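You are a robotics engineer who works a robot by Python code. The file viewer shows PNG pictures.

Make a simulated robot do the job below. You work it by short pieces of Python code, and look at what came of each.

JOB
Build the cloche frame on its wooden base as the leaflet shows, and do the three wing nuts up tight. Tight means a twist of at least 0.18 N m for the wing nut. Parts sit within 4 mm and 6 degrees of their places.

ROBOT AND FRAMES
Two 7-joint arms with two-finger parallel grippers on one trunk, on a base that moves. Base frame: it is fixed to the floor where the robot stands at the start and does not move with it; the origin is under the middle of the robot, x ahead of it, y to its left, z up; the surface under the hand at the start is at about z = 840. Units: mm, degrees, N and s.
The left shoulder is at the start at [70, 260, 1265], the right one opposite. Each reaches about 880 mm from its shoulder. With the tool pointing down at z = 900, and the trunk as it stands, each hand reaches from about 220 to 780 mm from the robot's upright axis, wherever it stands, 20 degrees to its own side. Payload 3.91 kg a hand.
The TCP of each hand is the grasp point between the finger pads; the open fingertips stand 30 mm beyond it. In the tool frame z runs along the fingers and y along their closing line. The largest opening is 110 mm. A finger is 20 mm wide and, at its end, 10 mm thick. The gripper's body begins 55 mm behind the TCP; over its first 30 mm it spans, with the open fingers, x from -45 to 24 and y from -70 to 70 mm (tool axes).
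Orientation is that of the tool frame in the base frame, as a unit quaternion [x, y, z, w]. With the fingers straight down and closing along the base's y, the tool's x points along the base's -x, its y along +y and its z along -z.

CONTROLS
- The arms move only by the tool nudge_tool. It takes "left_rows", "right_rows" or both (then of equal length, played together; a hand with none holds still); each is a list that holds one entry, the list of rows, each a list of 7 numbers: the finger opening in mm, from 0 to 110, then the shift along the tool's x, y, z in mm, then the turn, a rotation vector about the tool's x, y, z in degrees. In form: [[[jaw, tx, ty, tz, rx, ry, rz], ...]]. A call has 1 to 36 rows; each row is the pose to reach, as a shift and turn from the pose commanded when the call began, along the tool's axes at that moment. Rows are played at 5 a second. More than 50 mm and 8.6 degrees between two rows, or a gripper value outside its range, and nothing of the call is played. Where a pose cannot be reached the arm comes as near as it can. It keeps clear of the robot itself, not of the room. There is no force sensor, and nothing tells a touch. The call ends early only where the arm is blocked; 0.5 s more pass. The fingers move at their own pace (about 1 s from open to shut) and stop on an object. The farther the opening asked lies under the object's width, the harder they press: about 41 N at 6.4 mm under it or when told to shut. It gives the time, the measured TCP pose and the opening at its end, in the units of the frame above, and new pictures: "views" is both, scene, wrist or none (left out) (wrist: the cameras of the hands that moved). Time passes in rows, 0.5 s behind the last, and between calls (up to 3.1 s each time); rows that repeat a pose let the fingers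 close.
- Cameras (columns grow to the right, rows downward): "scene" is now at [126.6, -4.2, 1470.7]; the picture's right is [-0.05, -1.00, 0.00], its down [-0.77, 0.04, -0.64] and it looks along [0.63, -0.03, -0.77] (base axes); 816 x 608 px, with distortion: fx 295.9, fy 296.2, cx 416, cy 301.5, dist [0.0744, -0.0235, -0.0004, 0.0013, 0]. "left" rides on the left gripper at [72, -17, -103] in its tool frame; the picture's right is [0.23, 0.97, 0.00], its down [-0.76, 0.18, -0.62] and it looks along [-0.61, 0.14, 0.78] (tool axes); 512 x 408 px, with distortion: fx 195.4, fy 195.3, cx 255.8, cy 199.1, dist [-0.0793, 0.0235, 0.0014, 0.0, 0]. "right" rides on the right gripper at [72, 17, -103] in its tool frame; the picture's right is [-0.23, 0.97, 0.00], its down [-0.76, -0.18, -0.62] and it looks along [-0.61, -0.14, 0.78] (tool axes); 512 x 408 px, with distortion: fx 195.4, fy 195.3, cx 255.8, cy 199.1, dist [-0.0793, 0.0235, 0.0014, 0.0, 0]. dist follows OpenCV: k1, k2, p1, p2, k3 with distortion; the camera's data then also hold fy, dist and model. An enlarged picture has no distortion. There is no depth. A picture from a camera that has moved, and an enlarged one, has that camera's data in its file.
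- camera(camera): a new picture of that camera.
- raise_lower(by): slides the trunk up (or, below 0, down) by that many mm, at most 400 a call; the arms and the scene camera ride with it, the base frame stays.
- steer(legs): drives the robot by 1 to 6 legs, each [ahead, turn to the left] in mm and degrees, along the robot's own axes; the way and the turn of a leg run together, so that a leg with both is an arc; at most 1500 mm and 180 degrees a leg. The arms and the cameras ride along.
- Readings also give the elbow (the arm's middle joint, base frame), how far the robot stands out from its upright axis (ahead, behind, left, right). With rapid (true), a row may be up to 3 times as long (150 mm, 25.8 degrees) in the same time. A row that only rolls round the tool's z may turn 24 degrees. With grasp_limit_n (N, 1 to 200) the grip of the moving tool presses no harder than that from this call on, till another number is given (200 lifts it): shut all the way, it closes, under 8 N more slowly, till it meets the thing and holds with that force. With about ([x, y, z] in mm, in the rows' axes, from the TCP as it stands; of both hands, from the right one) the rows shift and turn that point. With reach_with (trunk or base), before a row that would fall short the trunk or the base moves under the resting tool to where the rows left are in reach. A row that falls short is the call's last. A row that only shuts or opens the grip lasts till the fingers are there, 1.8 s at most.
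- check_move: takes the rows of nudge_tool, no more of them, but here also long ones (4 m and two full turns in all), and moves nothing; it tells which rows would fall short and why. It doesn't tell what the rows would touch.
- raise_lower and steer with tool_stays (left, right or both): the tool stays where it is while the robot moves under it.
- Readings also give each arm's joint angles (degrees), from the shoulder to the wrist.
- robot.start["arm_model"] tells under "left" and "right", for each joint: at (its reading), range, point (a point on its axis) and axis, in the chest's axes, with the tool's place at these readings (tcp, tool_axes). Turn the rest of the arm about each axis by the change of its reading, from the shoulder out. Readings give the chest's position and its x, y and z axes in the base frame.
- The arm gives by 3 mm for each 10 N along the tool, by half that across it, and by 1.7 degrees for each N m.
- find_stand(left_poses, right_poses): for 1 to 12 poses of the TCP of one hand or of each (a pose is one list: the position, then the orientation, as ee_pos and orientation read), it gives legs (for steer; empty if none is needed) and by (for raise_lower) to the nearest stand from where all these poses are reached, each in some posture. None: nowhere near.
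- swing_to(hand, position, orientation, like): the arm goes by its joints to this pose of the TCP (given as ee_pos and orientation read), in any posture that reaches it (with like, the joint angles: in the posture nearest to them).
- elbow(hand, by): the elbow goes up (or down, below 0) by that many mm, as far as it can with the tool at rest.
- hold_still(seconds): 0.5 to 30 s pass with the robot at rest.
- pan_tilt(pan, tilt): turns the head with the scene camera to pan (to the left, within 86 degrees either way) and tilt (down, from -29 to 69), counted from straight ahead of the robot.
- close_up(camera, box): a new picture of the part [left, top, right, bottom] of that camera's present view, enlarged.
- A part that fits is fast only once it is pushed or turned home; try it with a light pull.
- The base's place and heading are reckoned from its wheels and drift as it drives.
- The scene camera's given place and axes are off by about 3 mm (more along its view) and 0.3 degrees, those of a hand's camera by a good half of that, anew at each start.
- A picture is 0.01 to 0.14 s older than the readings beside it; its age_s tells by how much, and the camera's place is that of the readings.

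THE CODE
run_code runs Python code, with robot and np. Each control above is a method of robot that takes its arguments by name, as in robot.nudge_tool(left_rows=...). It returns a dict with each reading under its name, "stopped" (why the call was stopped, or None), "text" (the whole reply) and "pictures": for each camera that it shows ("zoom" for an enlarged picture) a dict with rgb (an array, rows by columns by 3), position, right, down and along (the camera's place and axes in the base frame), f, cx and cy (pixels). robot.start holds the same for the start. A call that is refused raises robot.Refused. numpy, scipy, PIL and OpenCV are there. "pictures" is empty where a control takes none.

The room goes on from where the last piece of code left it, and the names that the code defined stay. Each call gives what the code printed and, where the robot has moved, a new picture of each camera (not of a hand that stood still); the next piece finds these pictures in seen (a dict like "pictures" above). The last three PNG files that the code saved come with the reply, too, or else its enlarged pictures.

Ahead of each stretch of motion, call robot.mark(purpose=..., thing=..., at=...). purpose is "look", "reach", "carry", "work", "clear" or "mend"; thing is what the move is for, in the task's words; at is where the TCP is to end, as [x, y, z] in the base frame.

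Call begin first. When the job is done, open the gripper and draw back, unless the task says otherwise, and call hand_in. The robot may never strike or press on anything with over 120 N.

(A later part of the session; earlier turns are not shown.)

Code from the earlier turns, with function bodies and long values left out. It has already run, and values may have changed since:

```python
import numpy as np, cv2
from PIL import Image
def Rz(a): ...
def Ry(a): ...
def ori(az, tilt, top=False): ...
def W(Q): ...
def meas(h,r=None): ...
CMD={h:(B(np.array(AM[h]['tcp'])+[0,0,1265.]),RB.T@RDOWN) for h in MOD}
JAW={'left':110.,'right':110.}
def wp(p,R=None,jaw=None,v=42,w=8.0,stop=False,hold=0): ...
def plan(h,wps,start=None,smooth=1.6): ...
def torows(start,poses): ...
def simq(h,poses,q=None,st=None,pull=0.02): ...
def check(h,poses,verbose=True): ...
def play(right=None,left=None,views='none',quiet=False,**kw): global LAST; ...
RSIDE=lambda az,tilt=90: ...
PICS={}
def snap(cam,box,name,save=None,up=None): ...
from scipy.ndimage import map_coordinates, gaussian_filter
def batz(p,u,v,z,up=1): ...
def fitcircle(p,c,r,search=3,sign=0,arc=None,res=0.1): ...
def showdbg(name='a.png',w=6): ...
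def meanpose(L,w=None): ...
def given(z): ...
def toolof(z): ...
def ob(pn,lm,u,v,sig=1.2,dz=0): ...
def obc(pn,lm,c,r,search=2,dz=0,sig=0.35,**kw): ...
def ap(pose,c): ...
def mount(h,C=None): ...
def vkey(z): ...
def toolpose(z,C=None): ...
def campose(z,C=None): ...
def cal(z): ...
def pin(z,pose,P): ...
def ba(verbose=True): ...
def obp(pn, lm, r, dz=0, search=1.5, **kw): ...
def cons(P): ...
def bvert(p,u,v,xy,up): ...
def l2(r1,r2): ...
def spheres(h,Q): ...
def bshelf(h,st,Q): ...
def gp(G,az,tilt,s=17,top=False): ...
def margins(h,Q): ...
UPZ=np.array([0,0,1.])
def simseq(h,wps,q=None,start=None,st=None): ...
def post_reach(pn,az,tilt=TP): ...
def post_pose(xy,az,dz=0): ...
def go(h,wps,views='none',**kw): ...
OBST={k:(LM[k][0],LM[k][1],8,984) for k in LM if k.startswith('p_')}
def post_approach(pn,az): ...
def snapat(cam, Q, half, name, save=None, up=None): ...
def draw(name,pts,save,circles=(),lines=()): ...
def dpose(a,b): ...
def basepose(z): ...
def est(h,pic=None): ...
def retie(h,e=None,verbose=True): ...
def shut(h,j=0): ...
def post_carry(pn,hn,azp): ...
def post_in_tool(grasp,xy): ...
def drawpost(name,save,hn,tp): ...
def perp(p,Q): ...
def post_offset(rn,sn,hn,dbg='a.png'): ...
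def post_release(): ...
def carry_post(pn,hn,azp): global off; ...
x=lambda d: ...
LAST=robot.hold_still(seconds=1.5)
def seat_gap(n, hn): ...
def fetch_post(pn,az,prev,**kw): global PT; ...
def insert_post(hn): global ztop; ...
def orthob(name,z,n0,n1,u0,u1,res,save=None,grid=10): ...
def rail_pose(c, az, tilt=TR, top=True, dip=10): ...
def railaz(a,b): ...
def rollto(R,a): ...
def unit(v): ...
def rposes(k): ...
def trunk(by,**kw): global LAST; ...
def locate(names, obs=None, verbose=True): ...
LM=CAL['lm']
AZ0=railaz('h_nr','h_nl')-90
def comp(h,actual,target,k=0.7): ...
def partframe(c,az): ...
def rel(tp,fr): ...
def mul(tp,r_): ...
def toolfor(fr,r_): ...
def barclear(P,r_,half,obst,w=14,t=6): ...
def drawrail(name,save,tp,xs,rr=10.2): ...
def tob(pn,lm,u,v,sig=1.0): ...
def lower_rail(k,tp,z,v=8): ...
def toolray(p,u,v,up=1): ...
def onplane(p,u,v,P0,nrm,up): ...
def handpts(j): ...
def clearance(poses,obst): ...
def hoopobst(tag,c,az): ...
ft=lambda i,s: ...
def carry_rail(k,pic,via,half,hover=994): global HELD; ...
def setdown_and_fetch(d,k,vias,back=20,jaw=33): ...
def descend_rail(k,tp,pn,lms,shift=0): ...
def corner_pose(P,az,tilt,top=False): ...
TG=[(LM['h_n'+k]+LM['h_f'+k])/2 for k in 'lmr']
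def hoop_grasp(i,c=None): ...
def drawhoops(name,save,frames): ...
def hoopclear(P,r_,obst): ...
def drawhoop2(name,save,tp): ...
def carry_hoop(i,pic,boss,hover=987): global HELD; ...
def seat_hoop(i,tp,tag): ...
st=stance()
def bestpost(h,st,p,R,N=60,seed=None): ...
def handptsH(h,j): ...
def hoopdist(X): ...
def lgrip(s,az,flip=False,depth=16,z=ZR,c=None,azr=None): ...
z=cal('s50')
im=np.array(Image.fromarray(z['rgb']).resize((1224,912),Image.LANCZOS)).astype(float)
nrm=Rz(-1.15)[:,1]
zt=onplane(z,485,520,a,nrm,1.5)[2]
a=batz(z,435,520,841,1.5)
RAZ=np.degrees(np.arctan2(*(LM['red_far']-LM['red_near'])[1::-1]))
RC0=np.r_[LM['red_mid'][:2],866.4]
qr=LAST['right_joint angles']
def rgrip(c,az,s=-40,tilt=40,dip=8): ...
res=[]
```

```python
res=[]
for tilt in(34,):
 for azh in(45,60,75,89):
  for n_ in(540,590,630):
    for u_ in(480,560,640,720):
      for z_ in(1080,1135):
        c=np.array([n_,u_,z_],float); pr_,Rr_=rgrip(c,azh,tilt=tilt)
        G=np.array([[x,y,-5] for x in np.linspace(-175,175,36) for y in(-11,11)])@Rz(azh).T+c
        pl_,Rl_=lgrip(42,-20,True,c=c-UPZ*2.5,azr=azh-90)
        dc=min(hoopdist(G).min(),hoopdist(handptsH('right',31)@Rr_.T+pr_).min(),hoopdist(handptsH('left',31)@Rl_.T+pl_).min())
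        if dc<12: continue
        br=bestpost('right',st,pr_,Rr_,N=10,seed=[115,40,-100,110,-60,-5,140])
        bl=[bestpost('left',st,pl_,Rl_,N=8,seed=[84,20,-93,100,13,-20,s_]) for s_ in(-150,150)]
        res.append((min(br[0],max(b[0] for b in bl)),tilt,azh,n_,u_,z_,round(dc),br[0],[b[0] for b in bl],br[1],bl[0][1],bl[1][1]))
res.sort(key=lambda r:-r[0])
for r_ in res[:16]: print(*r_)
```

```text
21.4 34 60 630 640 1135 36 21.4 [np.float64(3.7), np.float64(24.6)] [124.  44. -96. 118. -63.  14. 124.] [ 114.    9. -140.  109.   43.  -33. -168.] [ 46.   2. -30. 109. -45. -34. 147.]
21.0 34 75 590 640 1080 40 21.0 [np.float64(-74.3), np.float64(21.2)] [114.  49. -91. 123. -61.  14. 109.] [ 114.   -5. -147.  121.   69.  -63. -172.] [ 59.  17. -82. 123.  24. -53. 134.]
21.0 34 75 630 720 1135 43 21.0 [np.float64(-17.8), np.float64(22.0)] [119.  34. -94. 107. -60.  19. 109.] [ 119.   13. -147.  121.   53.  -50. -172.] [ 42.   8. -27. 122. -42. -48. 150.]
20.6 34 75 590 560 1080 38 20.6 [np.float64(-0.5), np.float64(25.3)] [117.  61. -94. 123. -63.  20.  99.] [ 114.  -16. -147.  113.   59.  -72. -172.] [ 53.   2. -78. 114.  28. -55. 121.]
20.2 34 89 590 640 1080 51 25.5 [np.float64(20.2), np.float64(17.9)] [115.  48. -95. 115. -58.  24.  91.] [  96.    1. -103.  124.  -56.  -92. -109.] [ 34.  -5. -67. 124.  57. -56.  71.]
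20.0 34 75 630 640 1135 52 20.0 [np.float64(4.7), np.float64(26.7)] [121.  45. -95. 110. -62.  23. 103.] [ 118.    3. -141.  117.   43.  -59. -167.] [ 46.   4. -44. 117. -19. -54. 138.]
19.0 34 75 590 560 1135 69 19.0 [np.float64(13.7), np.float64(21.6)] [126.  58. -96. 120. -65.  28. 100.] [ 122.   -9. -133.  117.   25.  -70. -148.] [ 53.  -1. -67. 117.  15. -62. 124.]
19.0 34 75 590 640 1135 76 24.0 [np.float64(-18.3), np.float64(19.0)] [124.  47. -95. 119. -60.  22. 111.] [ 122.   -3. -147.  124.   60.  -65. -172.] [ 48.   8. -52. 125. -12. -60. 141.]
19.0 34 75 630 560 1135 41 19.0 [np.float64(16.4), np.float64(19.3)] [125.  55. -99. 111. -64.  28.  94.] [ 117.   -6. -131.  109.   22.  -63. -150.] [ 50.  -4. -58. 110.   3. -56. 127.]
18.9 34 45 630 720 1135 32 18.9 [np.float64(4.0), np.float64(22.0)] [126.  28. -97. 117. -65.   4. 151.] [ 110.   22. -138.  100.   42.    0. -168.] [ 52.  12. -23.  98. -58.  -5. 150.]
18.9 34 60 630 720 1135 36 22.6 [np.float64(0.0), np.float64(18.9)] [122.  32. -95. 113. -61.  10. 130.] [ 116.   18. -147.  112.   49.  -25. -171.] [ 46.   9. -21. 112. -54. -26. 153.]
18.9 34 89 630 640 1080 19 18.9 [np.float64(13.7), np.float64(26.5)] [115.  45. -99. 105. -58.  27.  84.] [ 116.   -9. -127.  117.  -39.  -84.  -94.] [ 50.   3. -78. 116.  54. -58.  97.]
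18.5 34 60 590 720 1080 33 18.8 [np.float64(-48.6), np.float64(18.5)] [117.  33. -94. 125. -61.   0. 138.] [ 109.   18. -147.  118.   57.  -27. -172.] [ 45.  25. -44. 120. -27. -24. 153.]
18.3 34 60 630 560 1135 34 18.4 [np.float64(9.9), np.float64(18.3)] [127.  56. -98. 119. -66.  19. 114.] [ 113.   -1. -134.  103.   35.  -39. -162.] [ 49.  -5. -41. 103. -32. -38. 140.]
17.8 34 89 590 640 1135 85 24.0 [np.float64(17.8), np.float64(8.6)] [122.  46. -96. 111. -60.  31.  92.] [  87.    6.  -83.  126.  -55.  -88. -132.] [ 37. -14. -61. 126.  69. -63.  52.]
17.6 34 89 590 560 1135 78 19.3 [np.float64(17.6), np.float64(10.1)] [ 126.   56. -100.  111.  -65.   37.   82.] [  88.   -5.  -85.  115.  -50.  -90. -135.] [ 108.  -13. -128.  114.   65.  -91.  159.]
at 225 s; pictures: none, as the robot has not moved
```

```python
print(CMD['left'][0],CMD['left'][1].round(2), dpose(CMD['left'],meas('left')),dpose(CMD['left'],est('left')))
CH_=np.array([605,590,1132.]); AZH=75
plh,Rlh=lgrip(42,-20,True,c=CH_-UPZ*2.5,azr=AZH-90); prel=plh-Rlh[:,2]*50
print(plh,prel)
p0,R0=CMD['left']
for sg in(1,-1):
    Rm=RSIDE(-45,86)@Rz(90*sg)
    P=plan('left',[wp([490,930,1140],Rm,32),wp(prel+[-5,40,4],Rlh@Rz(-12*sg),30),wp(prel,Rlh,30,v=25)],smooth=2.2)
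    Q,E,S=simq('left',P); print(sg,len(P),E.max().round(1),margins('left',Q).round(),S.min().round()); print(Q[::4].round()); print(Q[-1].round()); check('left',P)
```

```text
[ 446.02 1136.78 1115.  ] [[ 0.5   0.15  0.85]
 [ 0.86 -0.09 -0.49]
 [ 0.    0.98 -0.17]] [ 0.9  -0.23  0.    0.19  0.21  0.19] [ 0.97 -1.13 -0.24  0.18  0.15  0.14]
[ 602.76  639.75 1129.5 ] [ 561.81  668.42 1129.5 ]
1 25 26.8 [46.  9.  0.  0.  1. 44.  0.] 178.0
[[ 121.  102. -118.  134.  -16.    6.   -6.]
 [ 115.   93. -122.  139.   -2.   -3.  -36.]
 [ 109.   81. -121.  142.    8.  -11.  -69.]
 [ 104.   67. -116.  143.   10.  -21.  -99.]
 [  95.   46. -106.  143.   12.  -46. -133.]
 [  61.   23.  -63.  136.  -17.  -62. -172.]
 [ 124.   -9. -147.  127.   65.  -71. -172.]]
[ 124.   -9. -147.  127.   65.  -71. -172.]
left 25 rows | left hand would fall short: row 22, 23, 24, 25 (row 22: joint 7 at its end (1 is at the shoulder); short by 21.0 mm and 7.0 degrees; another posture of the arm reaches the last pose; with reach_with the robot looks for a place from which the rows are in reach) | sim err 26.8 shelf min 178 at 23 q [ 124.   -9. -147.  127.   65.  -71. -172.]
-1 25 0.0 [49. 36. 30.  1. 47. 50. 29.] 184.0
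[[ 121.  102. -117.  133.  -17.    7.   -1.]
 [ 117.   92. -117.  138.  -12.    0.   31.]
 [ 111.   80. -116.  141.   -2.   -8.   63.]
 [ 102.   66. -114.  143.   11.  -21.   89.]
 [  92.   46. -109.  142.   24.  -43.  109.]
 [  85.   26. -103.  136.   34.  -60.  128.]
 [  80.   13.  -98.  127.   37.  -65.  143.]]
[ 80.  13. -98. 127.  37. -65. 143.]
left 25 rows | every row is in reach | sim err 0.0 shelf min 184 at 24 q [ 80.  13. -98. 127.  37. -65. 143.]
at 225 s; pictures: scene
```

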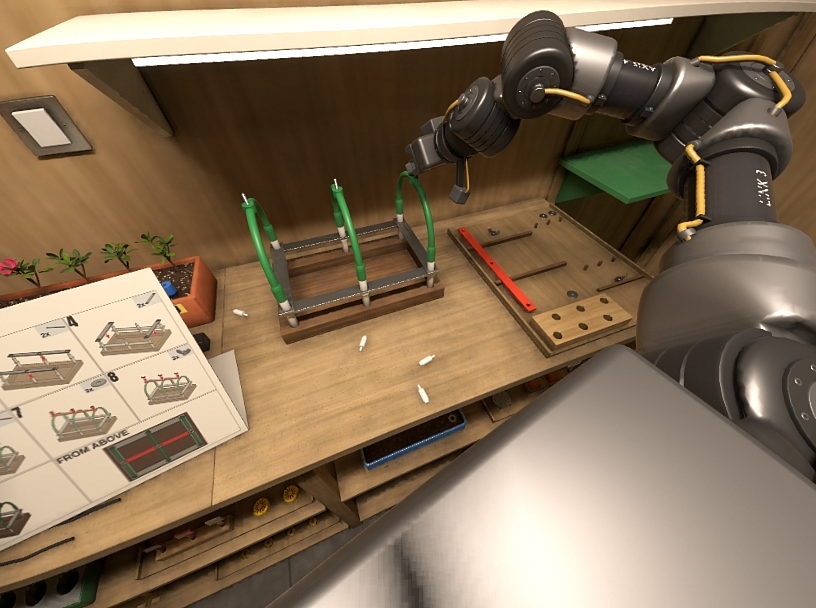

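```python
for k in list(OBST):
    if k.startswith('hoop'): OBST.pop(k)
pg,Rg=rgrip(RC0,RAZ,tilt=34); pre=pg-Rg[:,2]*12+UPZ*20
p1,R1=CMD['right']; p1=p1+UPZ*0.7
P1=[(p1,R1,24)]; JAW['right']=24
P=plan('right',[wp(p1-R1[:,2]*25+UPZ*6,v=22),wp(p1-R1[:,2]*55+[0,-45,0]),wp([640,275,1050],ori(3,42),32),wp(pre+[-8,0,30],Rg,32,v=36),wp(pre,Rg,32,v=20)],start=(p1,R1),smooth=2.0); JAW['right']=0
Q,E,S=simq('right',P1+P); dc=[hoopdist(handptsH('right',j)@R.T+p).min().round() for p,R,j in P]; print(len(P1),len(P),'err',E.max().round(1),margins('right',Q).round(),'shelf',S.min().round(),dc); cm=check('right',P1+P)
assert E.max()<2 and S.min()>8 and min(dc[2:])>8 and 'every' in cm['text']
robot.mark(purpose='clear',thing='hoop',at=[float(x) for x in W(p1)])
play(right=P1)
robot.mark(purpose='reach',thing='ridge',at=[float(x) for x in W(pg)])
play(right=P)
z=snap('right',[130,0,400,215],'r51'); print(dpose(toolpose(z),CMD['right']))
def ridgelines(fr):
    c,A=fr; return [(c+A@[-172,y,0],c+A@[172,y,0]) for y in(-11,11)],[(c+A@[x,0,0],5.5,A) for x in(-160,0,160)]
def drawridge(name,save,fr,pts=()):
    Ls,C=ridgelines(fr); draw(name,pts,save,C,Ls)
drawridge('r51','a.png',partframe(RC0,RAZ))
snapat('scene',[755,590,1050],130,'s51'); drawhoops('s51','b.png',[partframe([*c[:2],954.5],AZ0) for c in TG])
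```

```text
1 13 err 0.0 [51. 60. 40. 20. 11. 89. 35.] shelf 51.0 [np.float64(7.0), np.float64(12.0), np.float64(31.0), np.float64(46.0), np.float64(63.0), np.float64(84.0), np.float64(106.0), np.float64(119.0), np.float64(123.0), np.float64(130.0), np.float64(133.0), np.float64(130.0), np.float64(130.0)]
right 14 rows | every row is in reach | sim err 0.0 shelf min 51 at 3 q [  99.   86. -107.  121.  -57.  -26.  128.]
right t 225.5 at [ 734.75  428.11 1129.1 ] meas-cmd [-0.07  0.03  0.52] [0.   0.03 0.07] open 24.0 
   q [113.3  61.  -95.1 115.5 -63.3 -24.4 135.8] shelf 63 trunk 1176.0 stopped None
right t 228.7 at [612.57 243.82 918.8 ] meas-cmd [-1.18 -1.08 -0.01] [ 0.02  0.2  -0.06] open 32.2 
   q [  98.6   86.4 -105.5  120.7  -57.8  -25.9  128.4] shelf 187 trunk 1173.2 stopped None
[-0.07 -0.81  0.11  0.06  0.18 -0.02]
at 229 s; pictures: scene, right, a.png, b.png
```

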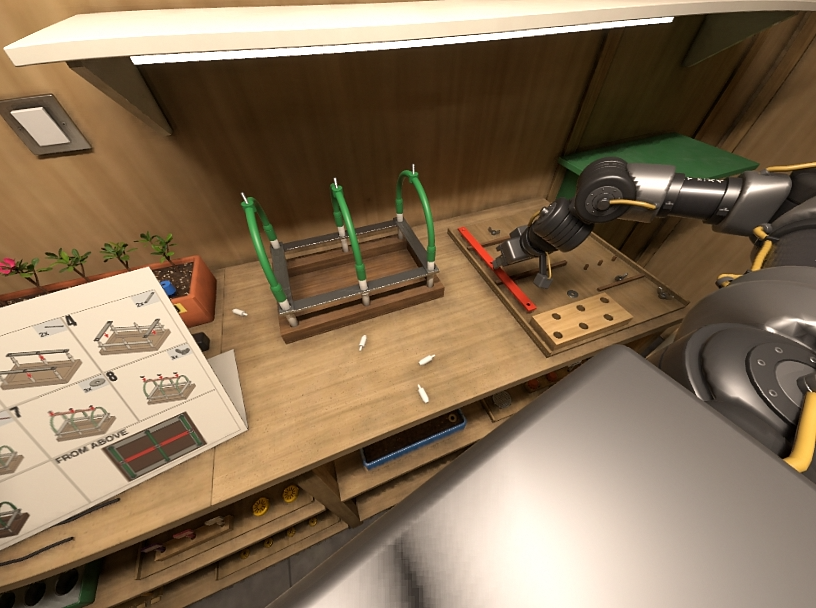

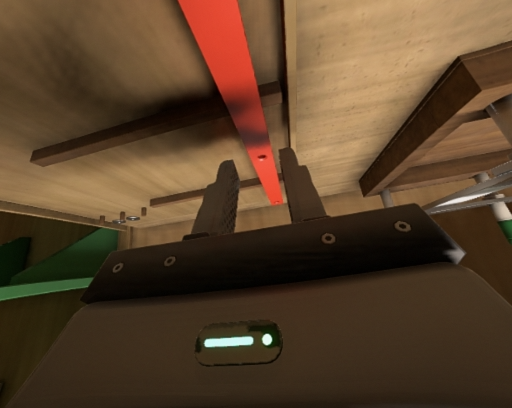

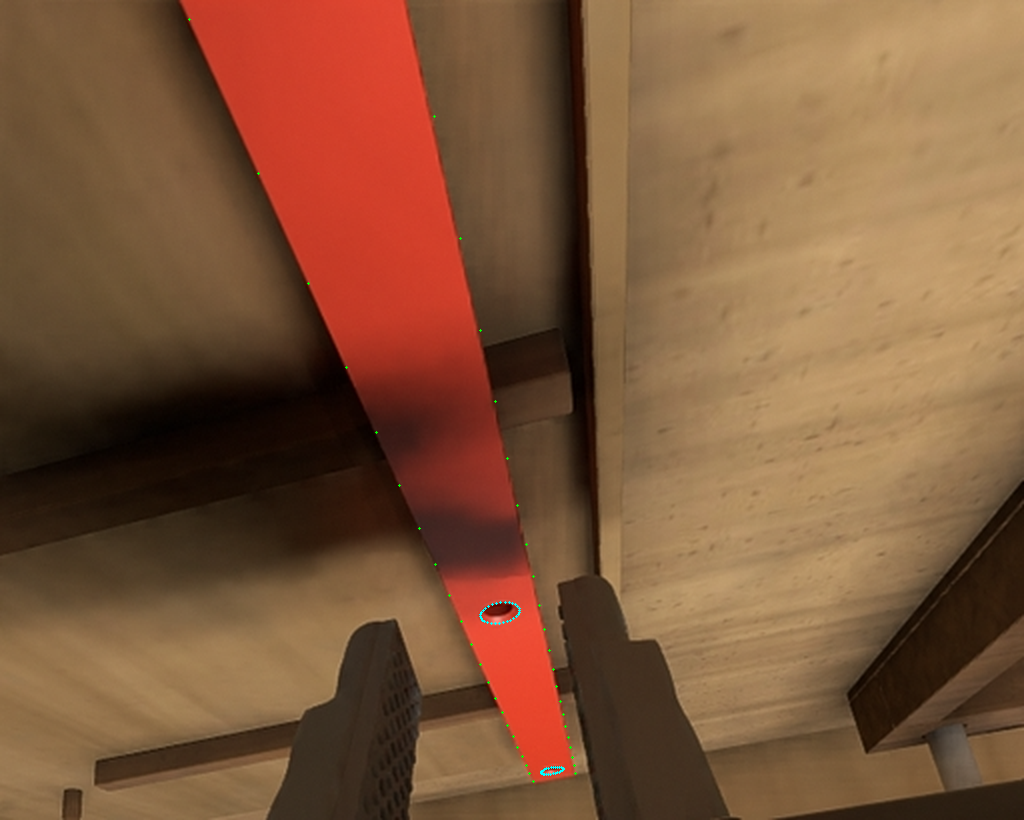

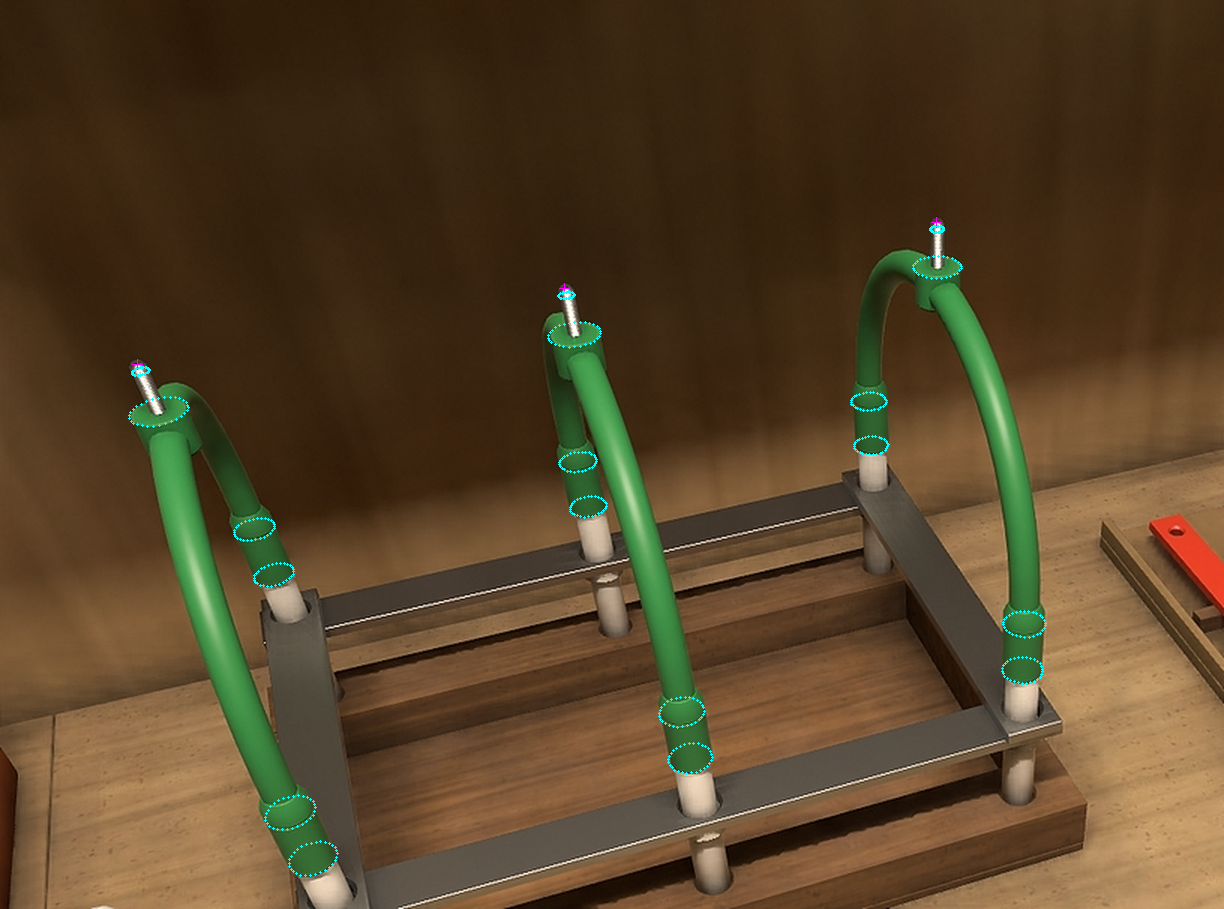

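```python
z=cal('r51'); print([ (batz(z,585,200,zz,2).round(1),batz(z,629,200,zz,2).round(1)) for zz in(855,859)])
for i in range(3):
    snapat('scene',np.r_[TG[i][:2],1110],20,'s51_%d'%i,up=1)
ims=[]
for i in range(3):
    draw('s51_%d'%i,[np.r_[TG[i][:2],1120.5]],'t.png',[(np.r_[TG[i][:2],1100.7],10)]); ims.append(np.array(Image.open('t.png'))[:,208:608])
Image.fromarray(np.hstack(ims)).save('b.png')
tp=toolpose(PICS['r51']); p,R=comp('right',tp,(pg,Rg),0.7)
go('right',[wp(p+UPZ*10-R[:,2]*2,R,v=11),wp(p,R,v=7)])
z=snap('right',[150,40,370,215],'r52'); print(dpose(toolpose(z),(pg,Rg)))
drawridge('r52','a.png',partframe(RC0,RAZ))
```

```text
[(array([575.1, 275.5, 855. ]), array([577. , 281.9, 855. ])), (array([572.3, 274.9, 859. ]), array([574.2, 281.2, 859. ]))]
right t 229.9 at [621.04 244.67 887.5 ] meas-cmd [ 0.54 -0.65 -1.29] [ 0.2   0.35 -0.15] open 32.2 
   q [  93.1   84.7 -108.4  117.5  -48.6  -28.2  124.4] shelf 207 trunk 1178.4 stopped None
[ 0.21 -0.91 -1.34  0.17  0.2  -0.06]
at 230 s; pictures: scene, right, t.png, b.png, a.png
```

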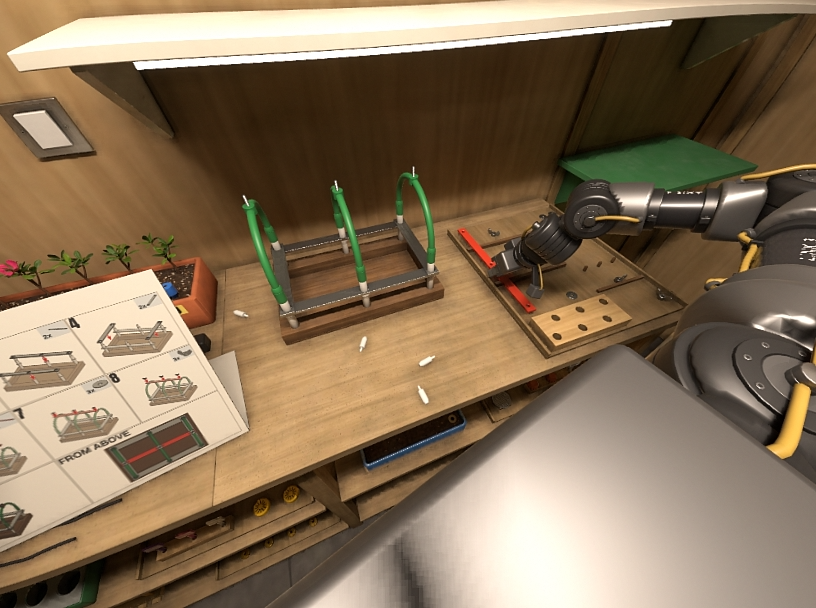

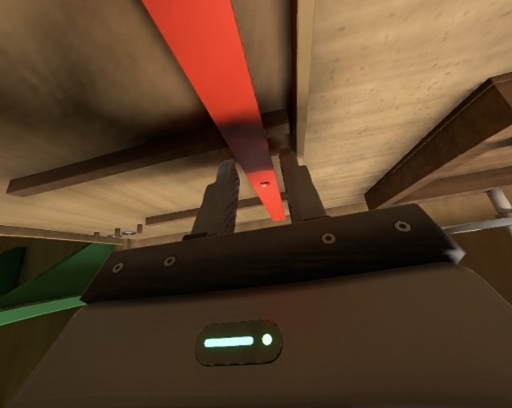

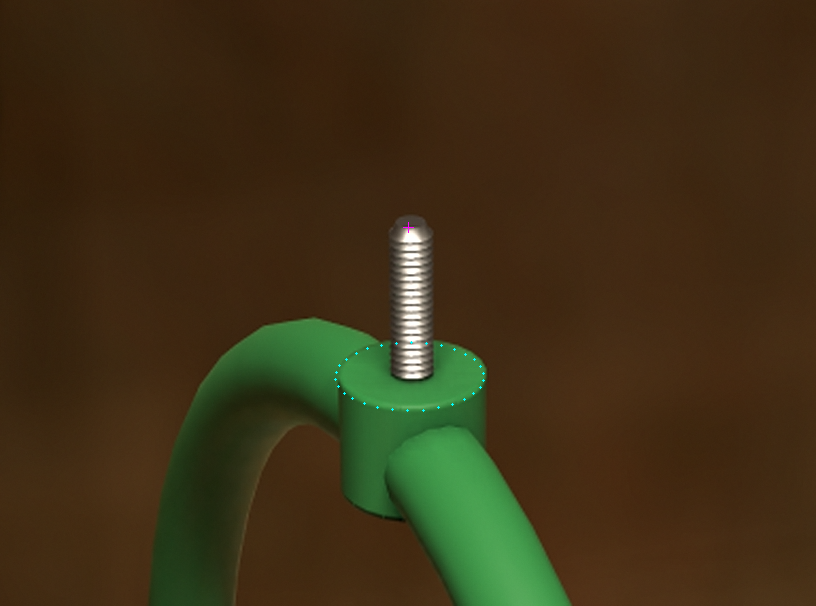

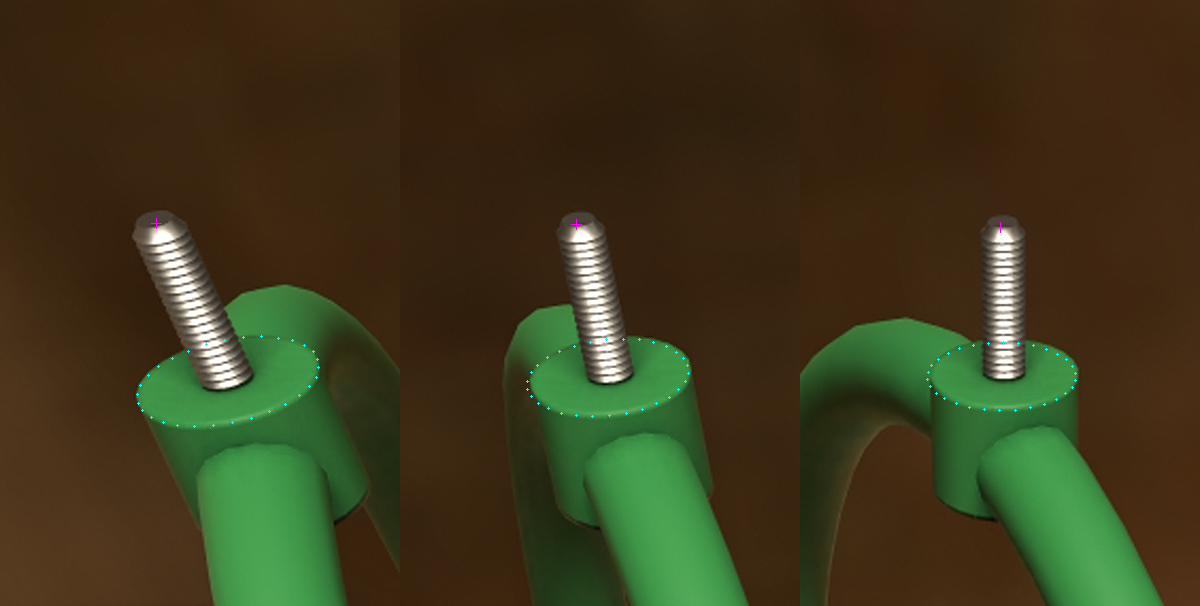

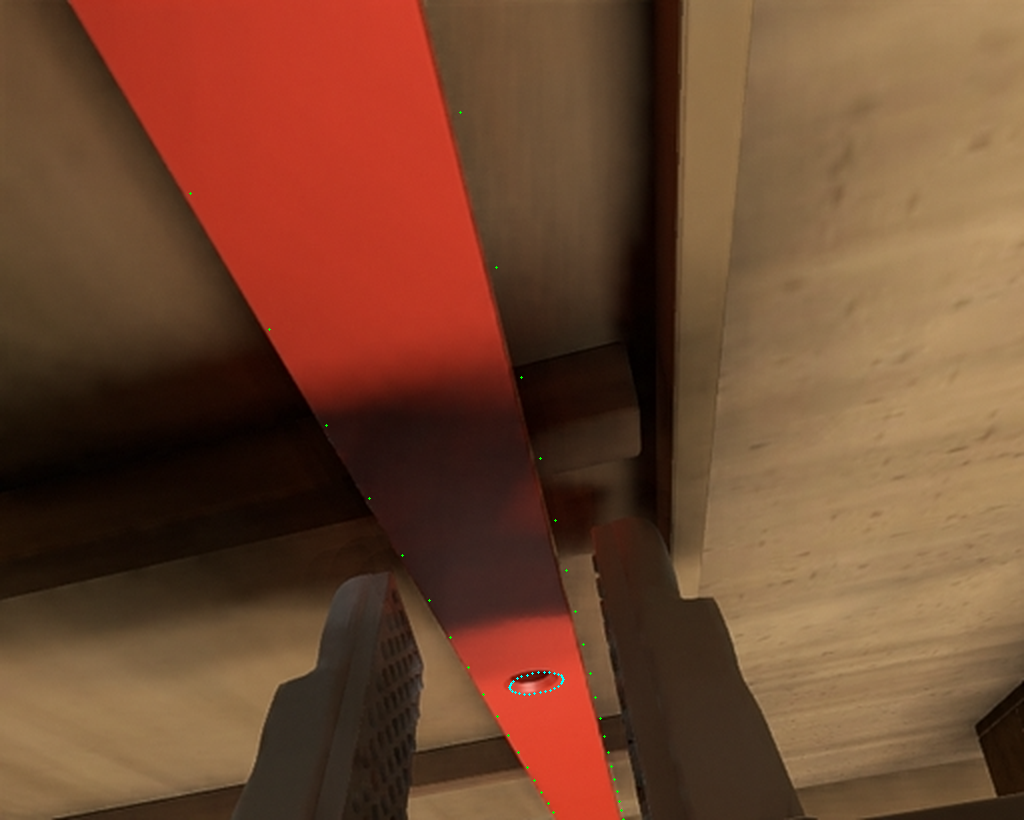

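```python
from scipy.spatial import cKDTree
tp=toolpose(PICS['r52']); HELD=rel(tp,partframe(RC0,RAZ)); b=HELD[0]+HELD[1]@[-40,0,0]; print(b); HELD=(HELD[0]-[0,b[1],0],HELD[1])
RG=np.array([[x,y,zz] for x in np.linspace(-175,175,71) for y in(-11,11) for zz in(0,-5)])
p,R=CMD['right']; JAW['right']=0
tf=lambda c,az:toolfor(partframe(c,az),HELD)
Pr=plan('right',[wp(p+UPZ*25,v=16),wp(*tf([645,250,990],4),v=38),wp(*tf([600,285,1125],28),v=38,w=7),wp(*tf([592,430,1145],58),v=38,w=7),wp(*tf(CH_,AZH),v=32)],smooth=2.2)
retie('left',est('left'))
Rm=RSIDE(-45,86)@Rz(-90)
Pl=plan('left',[wp([505,930,1145],Rm,32),wp(prel+[-5,40,4],Rlh@Rz(12),28),wp(prel,Rlh,28,v=25)],smooth=2.2)
Pr=shut('right')+Pr; Pl=[(CMD['left'][0],CMD['left'][1],JAW['left'])]+Pl
n=max(len(Pr),len(Pl)); Pr+=[Pr[-1]]*(n-len(Pr)); Pl+=[Pl[-1]]*(n-len(Pl))
for h,P in(('right',Pr),('left',Pl)):
    Q,E,S=simq(h,P); print(h,len(P),E.max().round(1),margins(h,Q).round(),S.min().round(),min(hoopdist(handptsH(h,j)@R.T+p).min() for p,R,j in P).round())
d1=[];d2=[];d3=[]
for (p,R,j),(pl_,Rl_,jl) in zip(Pr,Pl):
    c,A=mul((p,R),HELD); X=RG@A.T+c; XL=handptsH('left',jl)@Rl_.T+pl_; d1.append(hoopdist(X).min()); T_=cKDTree(XL); d2.append(T_.query(X)[0].min()); d3.append(T_.query(handptsH('right',22)@R.T+p)[0].min())
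print(np.round(d1),np.round(d2),np.round(d3))
def check2(Pr,Pl):
    c=robot.check_move(right_rows=[torows(CMD['right'],Pr)],left_rows=[torows(CMD['left'],Pl)]); print(c['text']); return c
cm=check2(Pr+[Pr[-1]]*2,Pl+[((prel+plh)/2,Rlh,28),(plh,Rlh,28)])
```

```text
[ 6.57  0.85 21.02]
retie [-0.87 -0.2  -0.19 -0.13 -0.17 -0.18] residual now [ 0.  0.  0.  0. -0.  0.]
right 26 19.3 [ 0. 58. 14. 19.  0. 86. 43.] 45.0 96.0
left 26 0.0 [50. 36. 30.  3. 47. 50. 30.] 184.0 104.0
[168. 168. 168. 165. 160. 151. 139. 113.  82.  49.  19.  15.  47.  61.  49.  54.  63.  71.  60.  56.  56.  56.  56.  56.  56.  56.] [883. 877. 861. 837. 813. 790. 765. 732. 691. 637. 575. 507. 439. 371. 307. 248. 195. 147. 102.  70.  55.  46.  37.  29.  24.  23.] [823. 817. 802. 779. 756. 735. 714. 689. 667. 643. 611. 571. 526. 477. 425. 373. 321. 270. 220. 180. 152. 132. 111.  90.  75.  69.]
right hand would fall short: row 9, 10, 11 (row 9: joint 1, 5 at its end (1 is at the shoulder); short by 13.0 mm and 2.0 degrees; another posture of the arm reaches the last pose; with reach_with the robot looks for a place from which the rows are in reach)
at 230 s; pictures: scene
```

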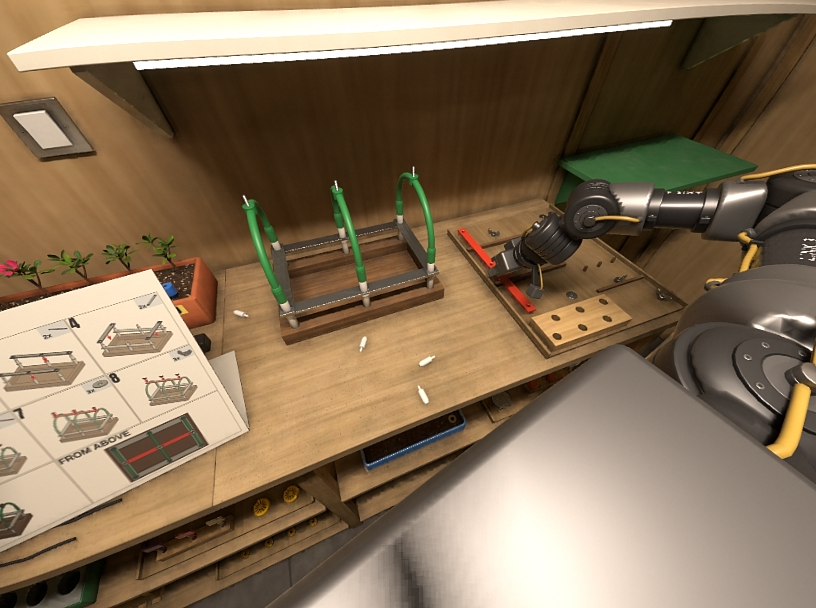

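```python
tf2=lambda c,az,pt:toolfor((np.array(c,float),Rz(az)@Ry(-pt)),HELD)
p,R=CMD['right']
Pr=plan('right',[wp(p+UPZ*25,v=16),wp(*tf2([648,252,975],4,8),v=38),wp(*tf2([615,300,1100],27,18),v=38,w=7),wp(*tf2([600,440,1135],57,10),v=38,w=7),wp(*tf(CH_,AZH),v=32)],smooth=2.2)
Pr=shut('right')+Pr
n=max(len(Pr),len(Pl)); Pr+=[Pr[-1]]*(n-len(Pr)); Pl+=[Pl[-1]]*(n-len(Pl))
for h,P in(('right',Pr),('left',Pl)):
    Q,E,S=simq(h,P); print(h,len(P),E.max().round(1),margins(h,Q).round(),S.min().round(),min(hoopdist(handptsH(h,j)@R.T+p).min() for p,R,j in P).round())
d1=[];d2=[];d3=[];zl=[]
for (p,R,j),(pl_,Rl_,jl) in zip(Pr,Pl):
    c,A=mul((p,R),HELD); X=RG@A.T+c; XL=handptsH('left',jl)@Rl_.T+pl_; d1.append(hoopdist(X).min()); T_=cKDTree(XL); d2.append(T_.query(X)[0].min()); d3.append(T_.query(handptsH('right',22)@R.T+p)[0].min()); zl.append(X[:,2].min())
print(np.round(d1),np.round(d2),np.round(d3),np.round(zl))
cm=check2(Pr+[Pr[-1]]*2,Pl+[((prel+plh)/2,Rlh,28),(plh,Rlh,28)])
```

```text
right 26 0.0 [53. 47. 39. 13. 13. 86. 46.] 45.0 94.0
left 26 0.0 [50. 36. 30.  3. 47. 50. 30.] 184.0 104.0
[168. 168. 168. 164. 156. 142. 115.  82.  56.  30.  29.  49.  65.  60.  63.  65.  70.  62.  56.  56.  56.  56.  56.  56.  56.  56.] [883. 877. 861. 838. 815. 789. 755. 713. 662. 602. 536. 469. 403. 340. 279. 223. 171. 122.  85.  65.  55.  46.  37.  29.  24.  23.] [823. 817. 802. 779. 756. 733. 708. 682. 657. 626. 588. 543. 496. 448. 396. 344. 292. 242. 202. 173. 152. 132. 111.  90.  75.  69.] [ 862.  866.  877.  896.  922.  949.  975. 1001. 1025. 1045. 1060. 1072. 1085. 1096. 1104. 1110. 1116. 1122. 1125. 1127. 1127. 1127. 1127. 1127. 1127. 1127.]
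every row is in reach
at 230 s; pictures: scene
```

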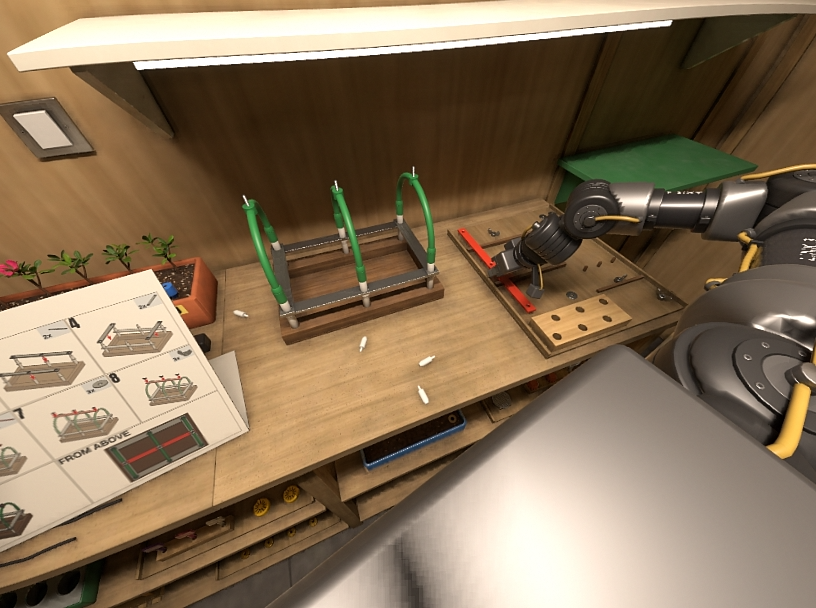

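```python
robot.mark(purpose='carry',thing='ridge',at=[float(x) for x in W(Pr[-1][0])])
p,R=CMD['right']
play(right=shut('right')+plan('right',[wp(p+UPZ*30,v=16)]))
z=snap('right',[190,60,360,230],'r53'); tp=toolpose(z)
drawridge('r53','a.png',mul(tp,HELD))
snapat('scene',mul(tp,HELD)[0],70,'s53'); drawridge('s53','b.png',mul(tp,HELD))
```

```text
right t 231.5 at [620.27 245.55 918.1 ] meas-cmd [-0.24  0.22 -0.69] [0.17 0.12 0.08] open 20.7 
   q [  96.4   85.5 -104.7  119.3  -56.   -26.3  127.5] shelf 184 trunk 1178.4 stopped None
at 232 s; pictures: scene, right, a.png, b.png
```

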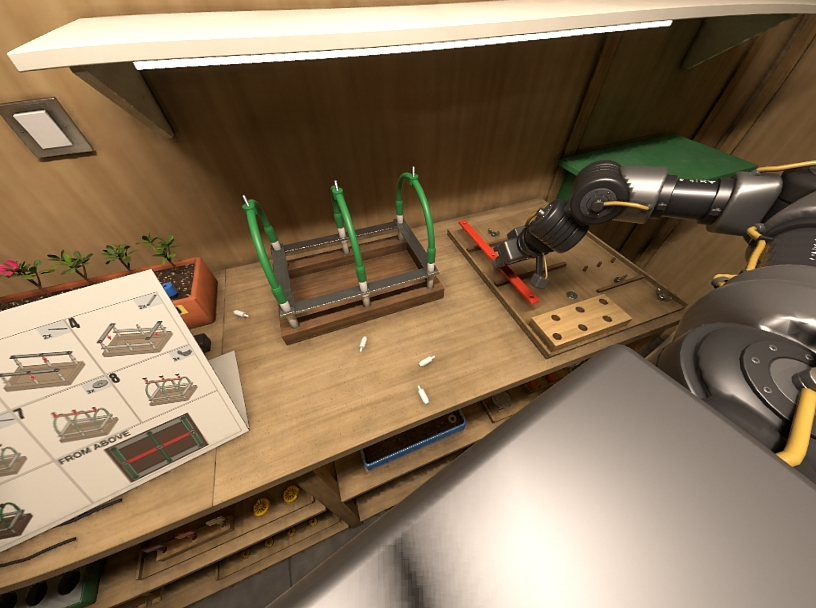

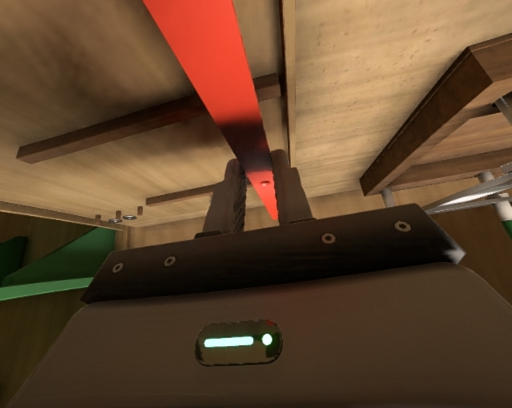

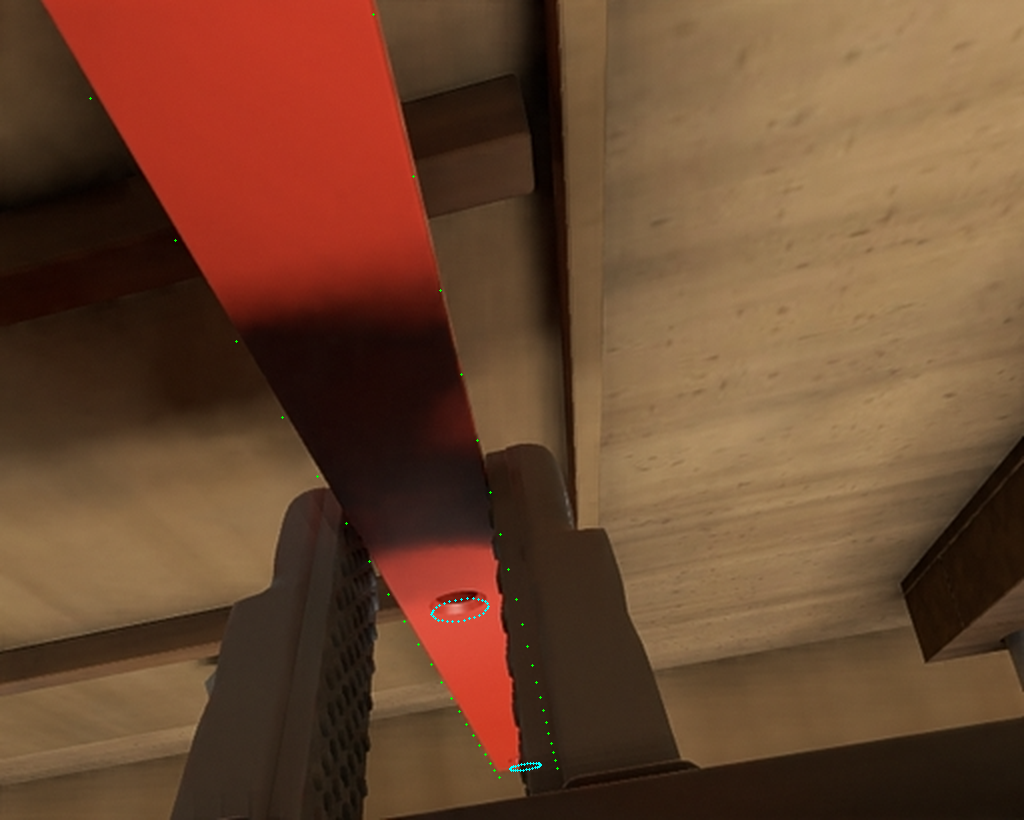

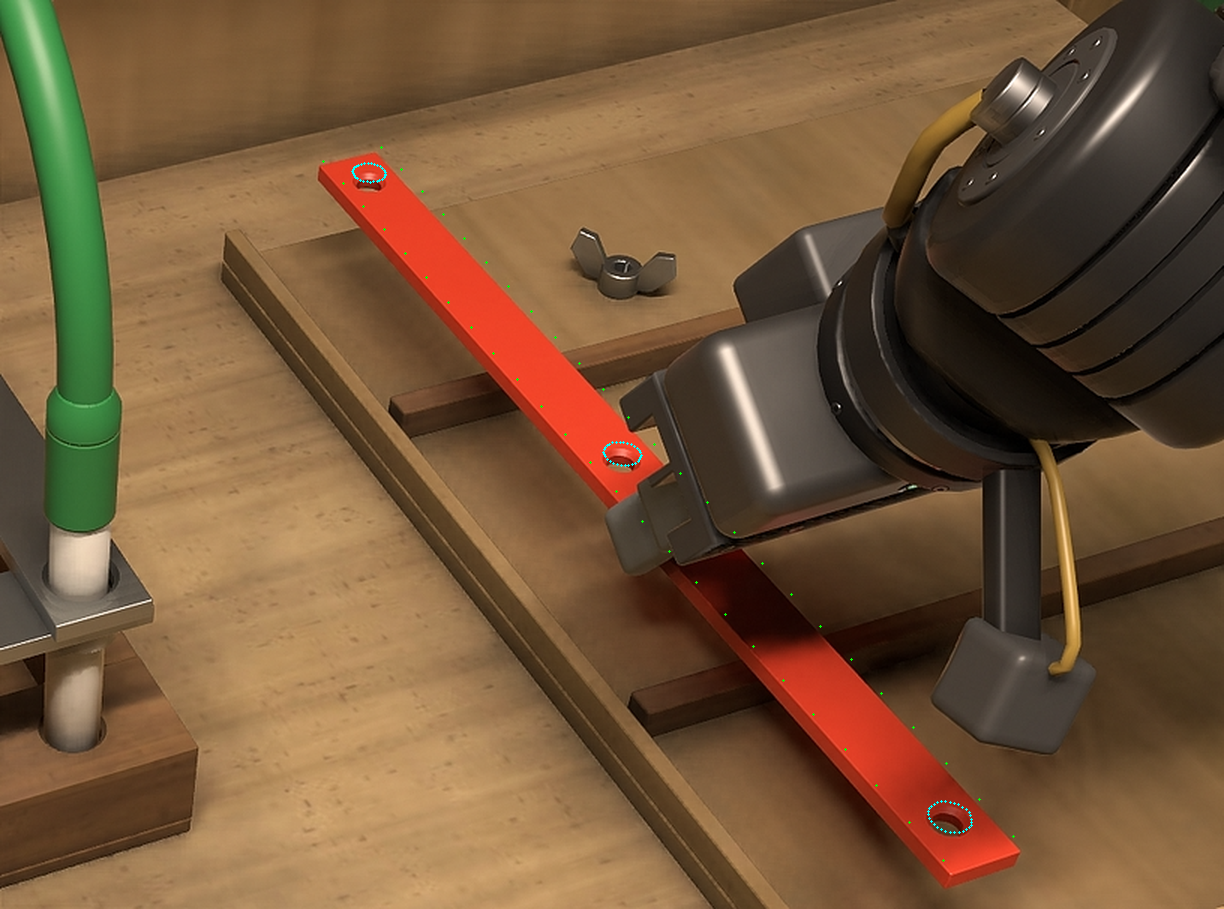

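```python
Pr=plan('right',[wp(*tf2([648,252,975],4,8),v=38),wp(*tf2([615,300,1100],27,18),v=38,w=7),wp(*tf2([600,440,1135],57,10),v=38,w=7),wp(*tf(CH_,AZH),v=32)],smooth=2.2)
Pl=plan('left',[wp([505,930,1145],Rm,32),wp(prel+[-5,40,4],Rlh@Rz(12),28),wp(prel,Rlh,28,v=25)],smooth=2.2)
n=max(len(Pr),len(Pl)); Pr+=[Pr[-1]]*(n-len(Pr)); Pl+=[Pl[-1]]*(n-len(Pl))
cm=check2(Pr,Pl); assert 'every' in cm['text']
play(right=Pr,left=Pl)
z=snap('right',[190,60,360,230],'r54'); tp=toolpose(z)
zl=snap('left',[100,0,420,255],'l54'); print(dpose(toolpose(zl),CMD['left']))
drawridge('l54','a.png',mul(tp,HELD),[np.r_[c[:2],1121.2] for c in TG])
snapat('scene',mul(tp,HELD)[0],150,'s54'); drawridge('s54','b.png',mul(tp,HELD))
```

```text
every row is in reach
right t 237.0 at [ 593.72  542.97 1153.4 ] meas-cmd [ 0.63 -2.36  0.27] [ 0.37 -0.33 -0.06] open 20.7 
   q [118.9  53.7 -88.2 116.5 -68.   24.6 101.1] shelf 44 trunk 1174.2 stopped None
left t 237.0 at [ 563.47  670.31 1130.3 ] meas-cmd [1.66 1.89 0.8 ] [-0.23  0.03  0.09] open 28.4 
   q [  86.9   12.4 -106.4  127.5   42.4  -65.9  147.4] shelf 183 trunk 1174.2 stopped None
[ 1.76  2.15  1.49 -0.23  0.08  0.1 ]
at 237 s; pictures: scene, right, left, a.png, b.png
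```

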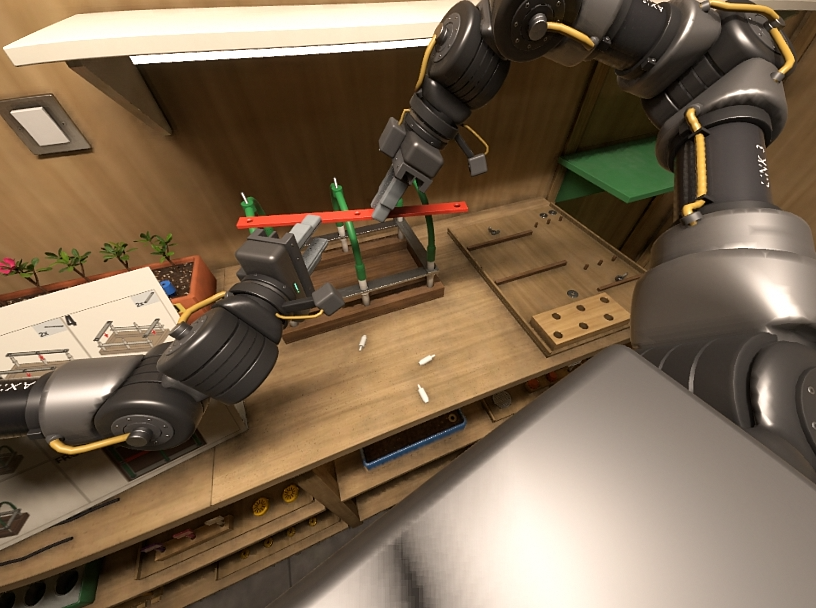

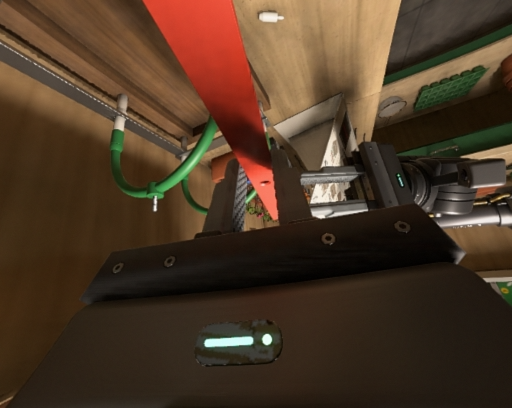

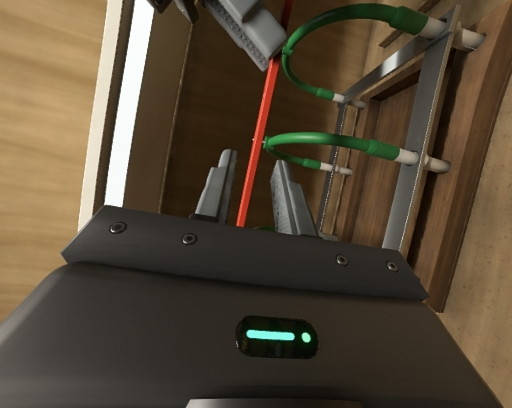

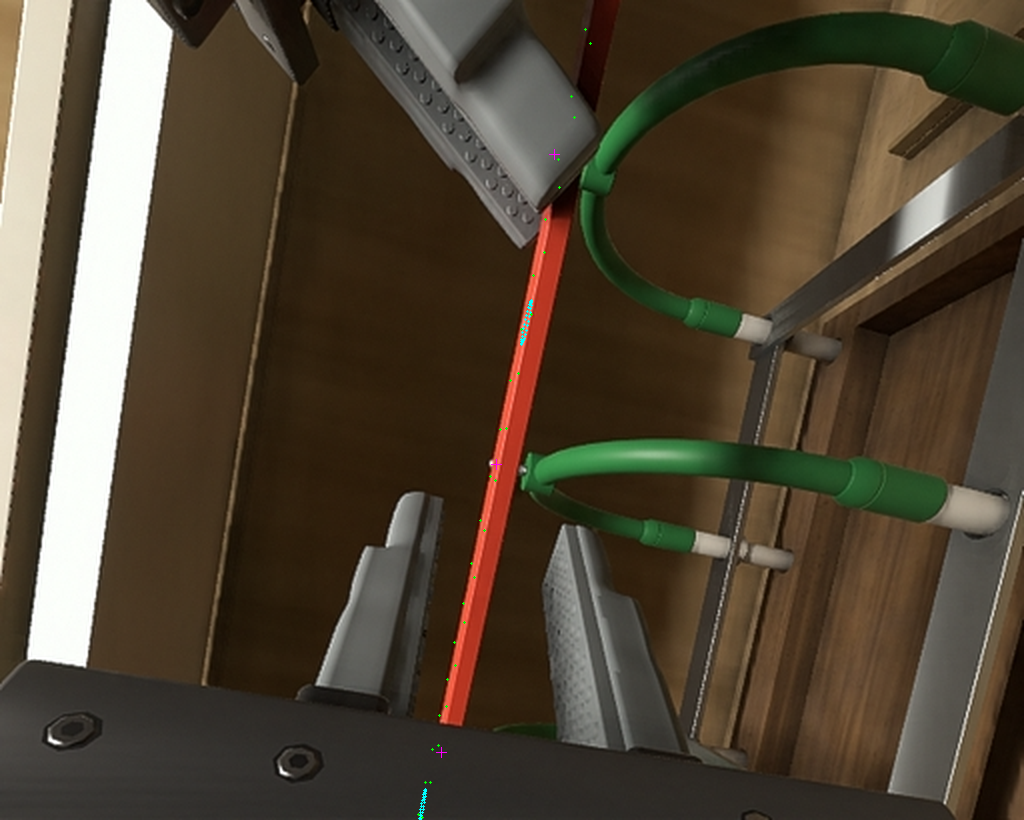

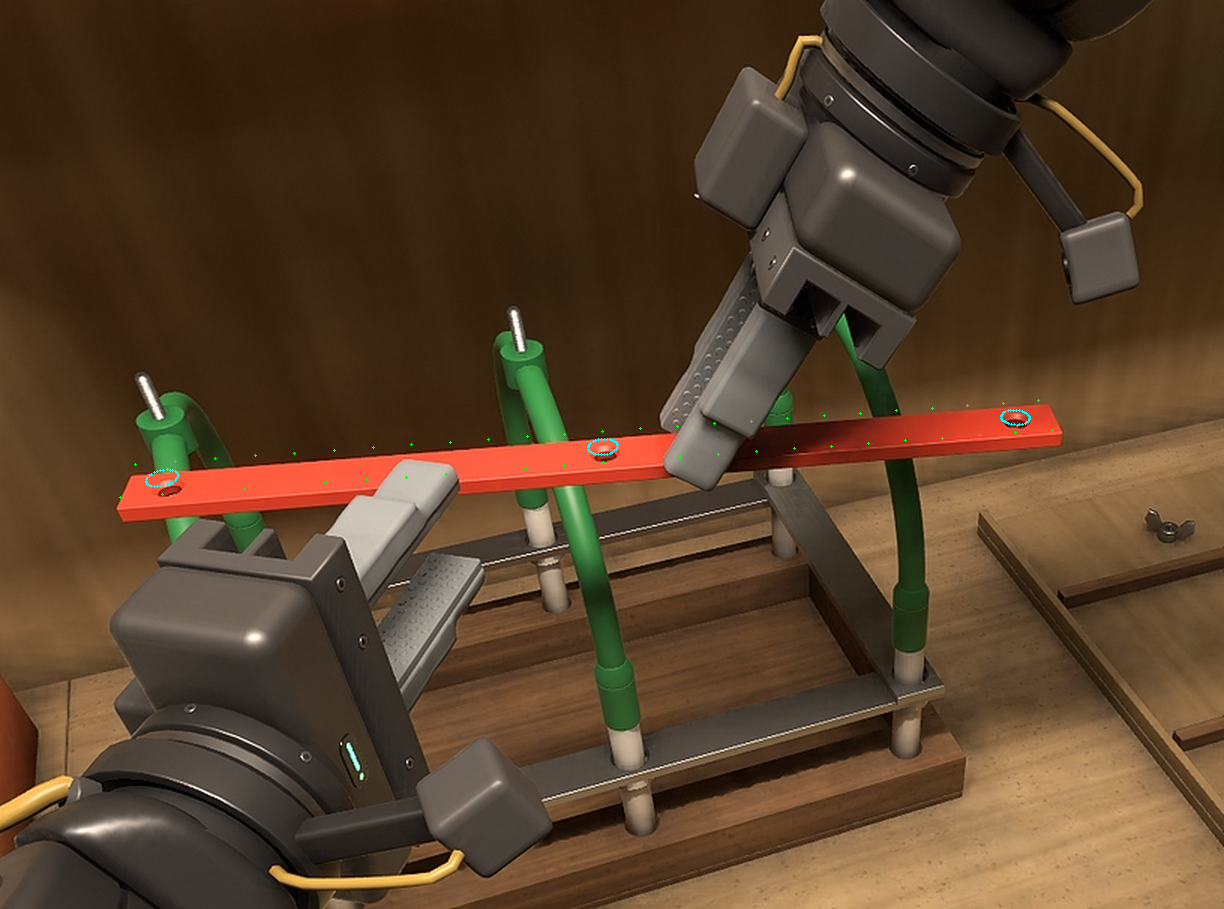

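```python
c,A=mul(tp,HELD); azr=np.degrees(np.arctan2(A[1,0],A[0,0])); print(c,azr,A[2])
plh,Rlh=lgrip(42,-20,True,c=c-UPZ*4.0,azr=azr-90)
p,R=comp('left',toolpose(PICS['l54']),(plh,Rlh),0.6)
robot.mark(purpose='reach',thing='ridge',at=[float(x) for x in W(p)])
go('left',[wp(p-R[:,2]*12,R,22,v=16),wp(p,R,20,v=9)])
zl=snap('left',[170,60,340,230],'l55'); print(dpose(toolpose(zl),(plh,Rlh)))
drawridge('l55','a.png',(c-UPZ*1.3,A))
z=snap('right',[220,120,330,230],'r55'); drawridge('r55','b.png',(c-UPZ*1.3,A))
```

```text
[ 605.81  588.6  1132.68] 74.9909526183915 [ 0.01 -0.    1.  ]
left t 238.7 at [ 605.43  637.78 1128.  ] meas-cmd [2.9  0.73 0.21] [-0.35  0.19  0.26] open 20.3 
   q [ 82.8  10.  -96.7 117.1  22.2 -60.9 159.4] shelf 152 trunk 1174.6 stopped None
[ 1.01  0.05 -0.63 -0.18  0.12  0.22]
at 239 s; pictures: scene, left, a.png, b.png
```

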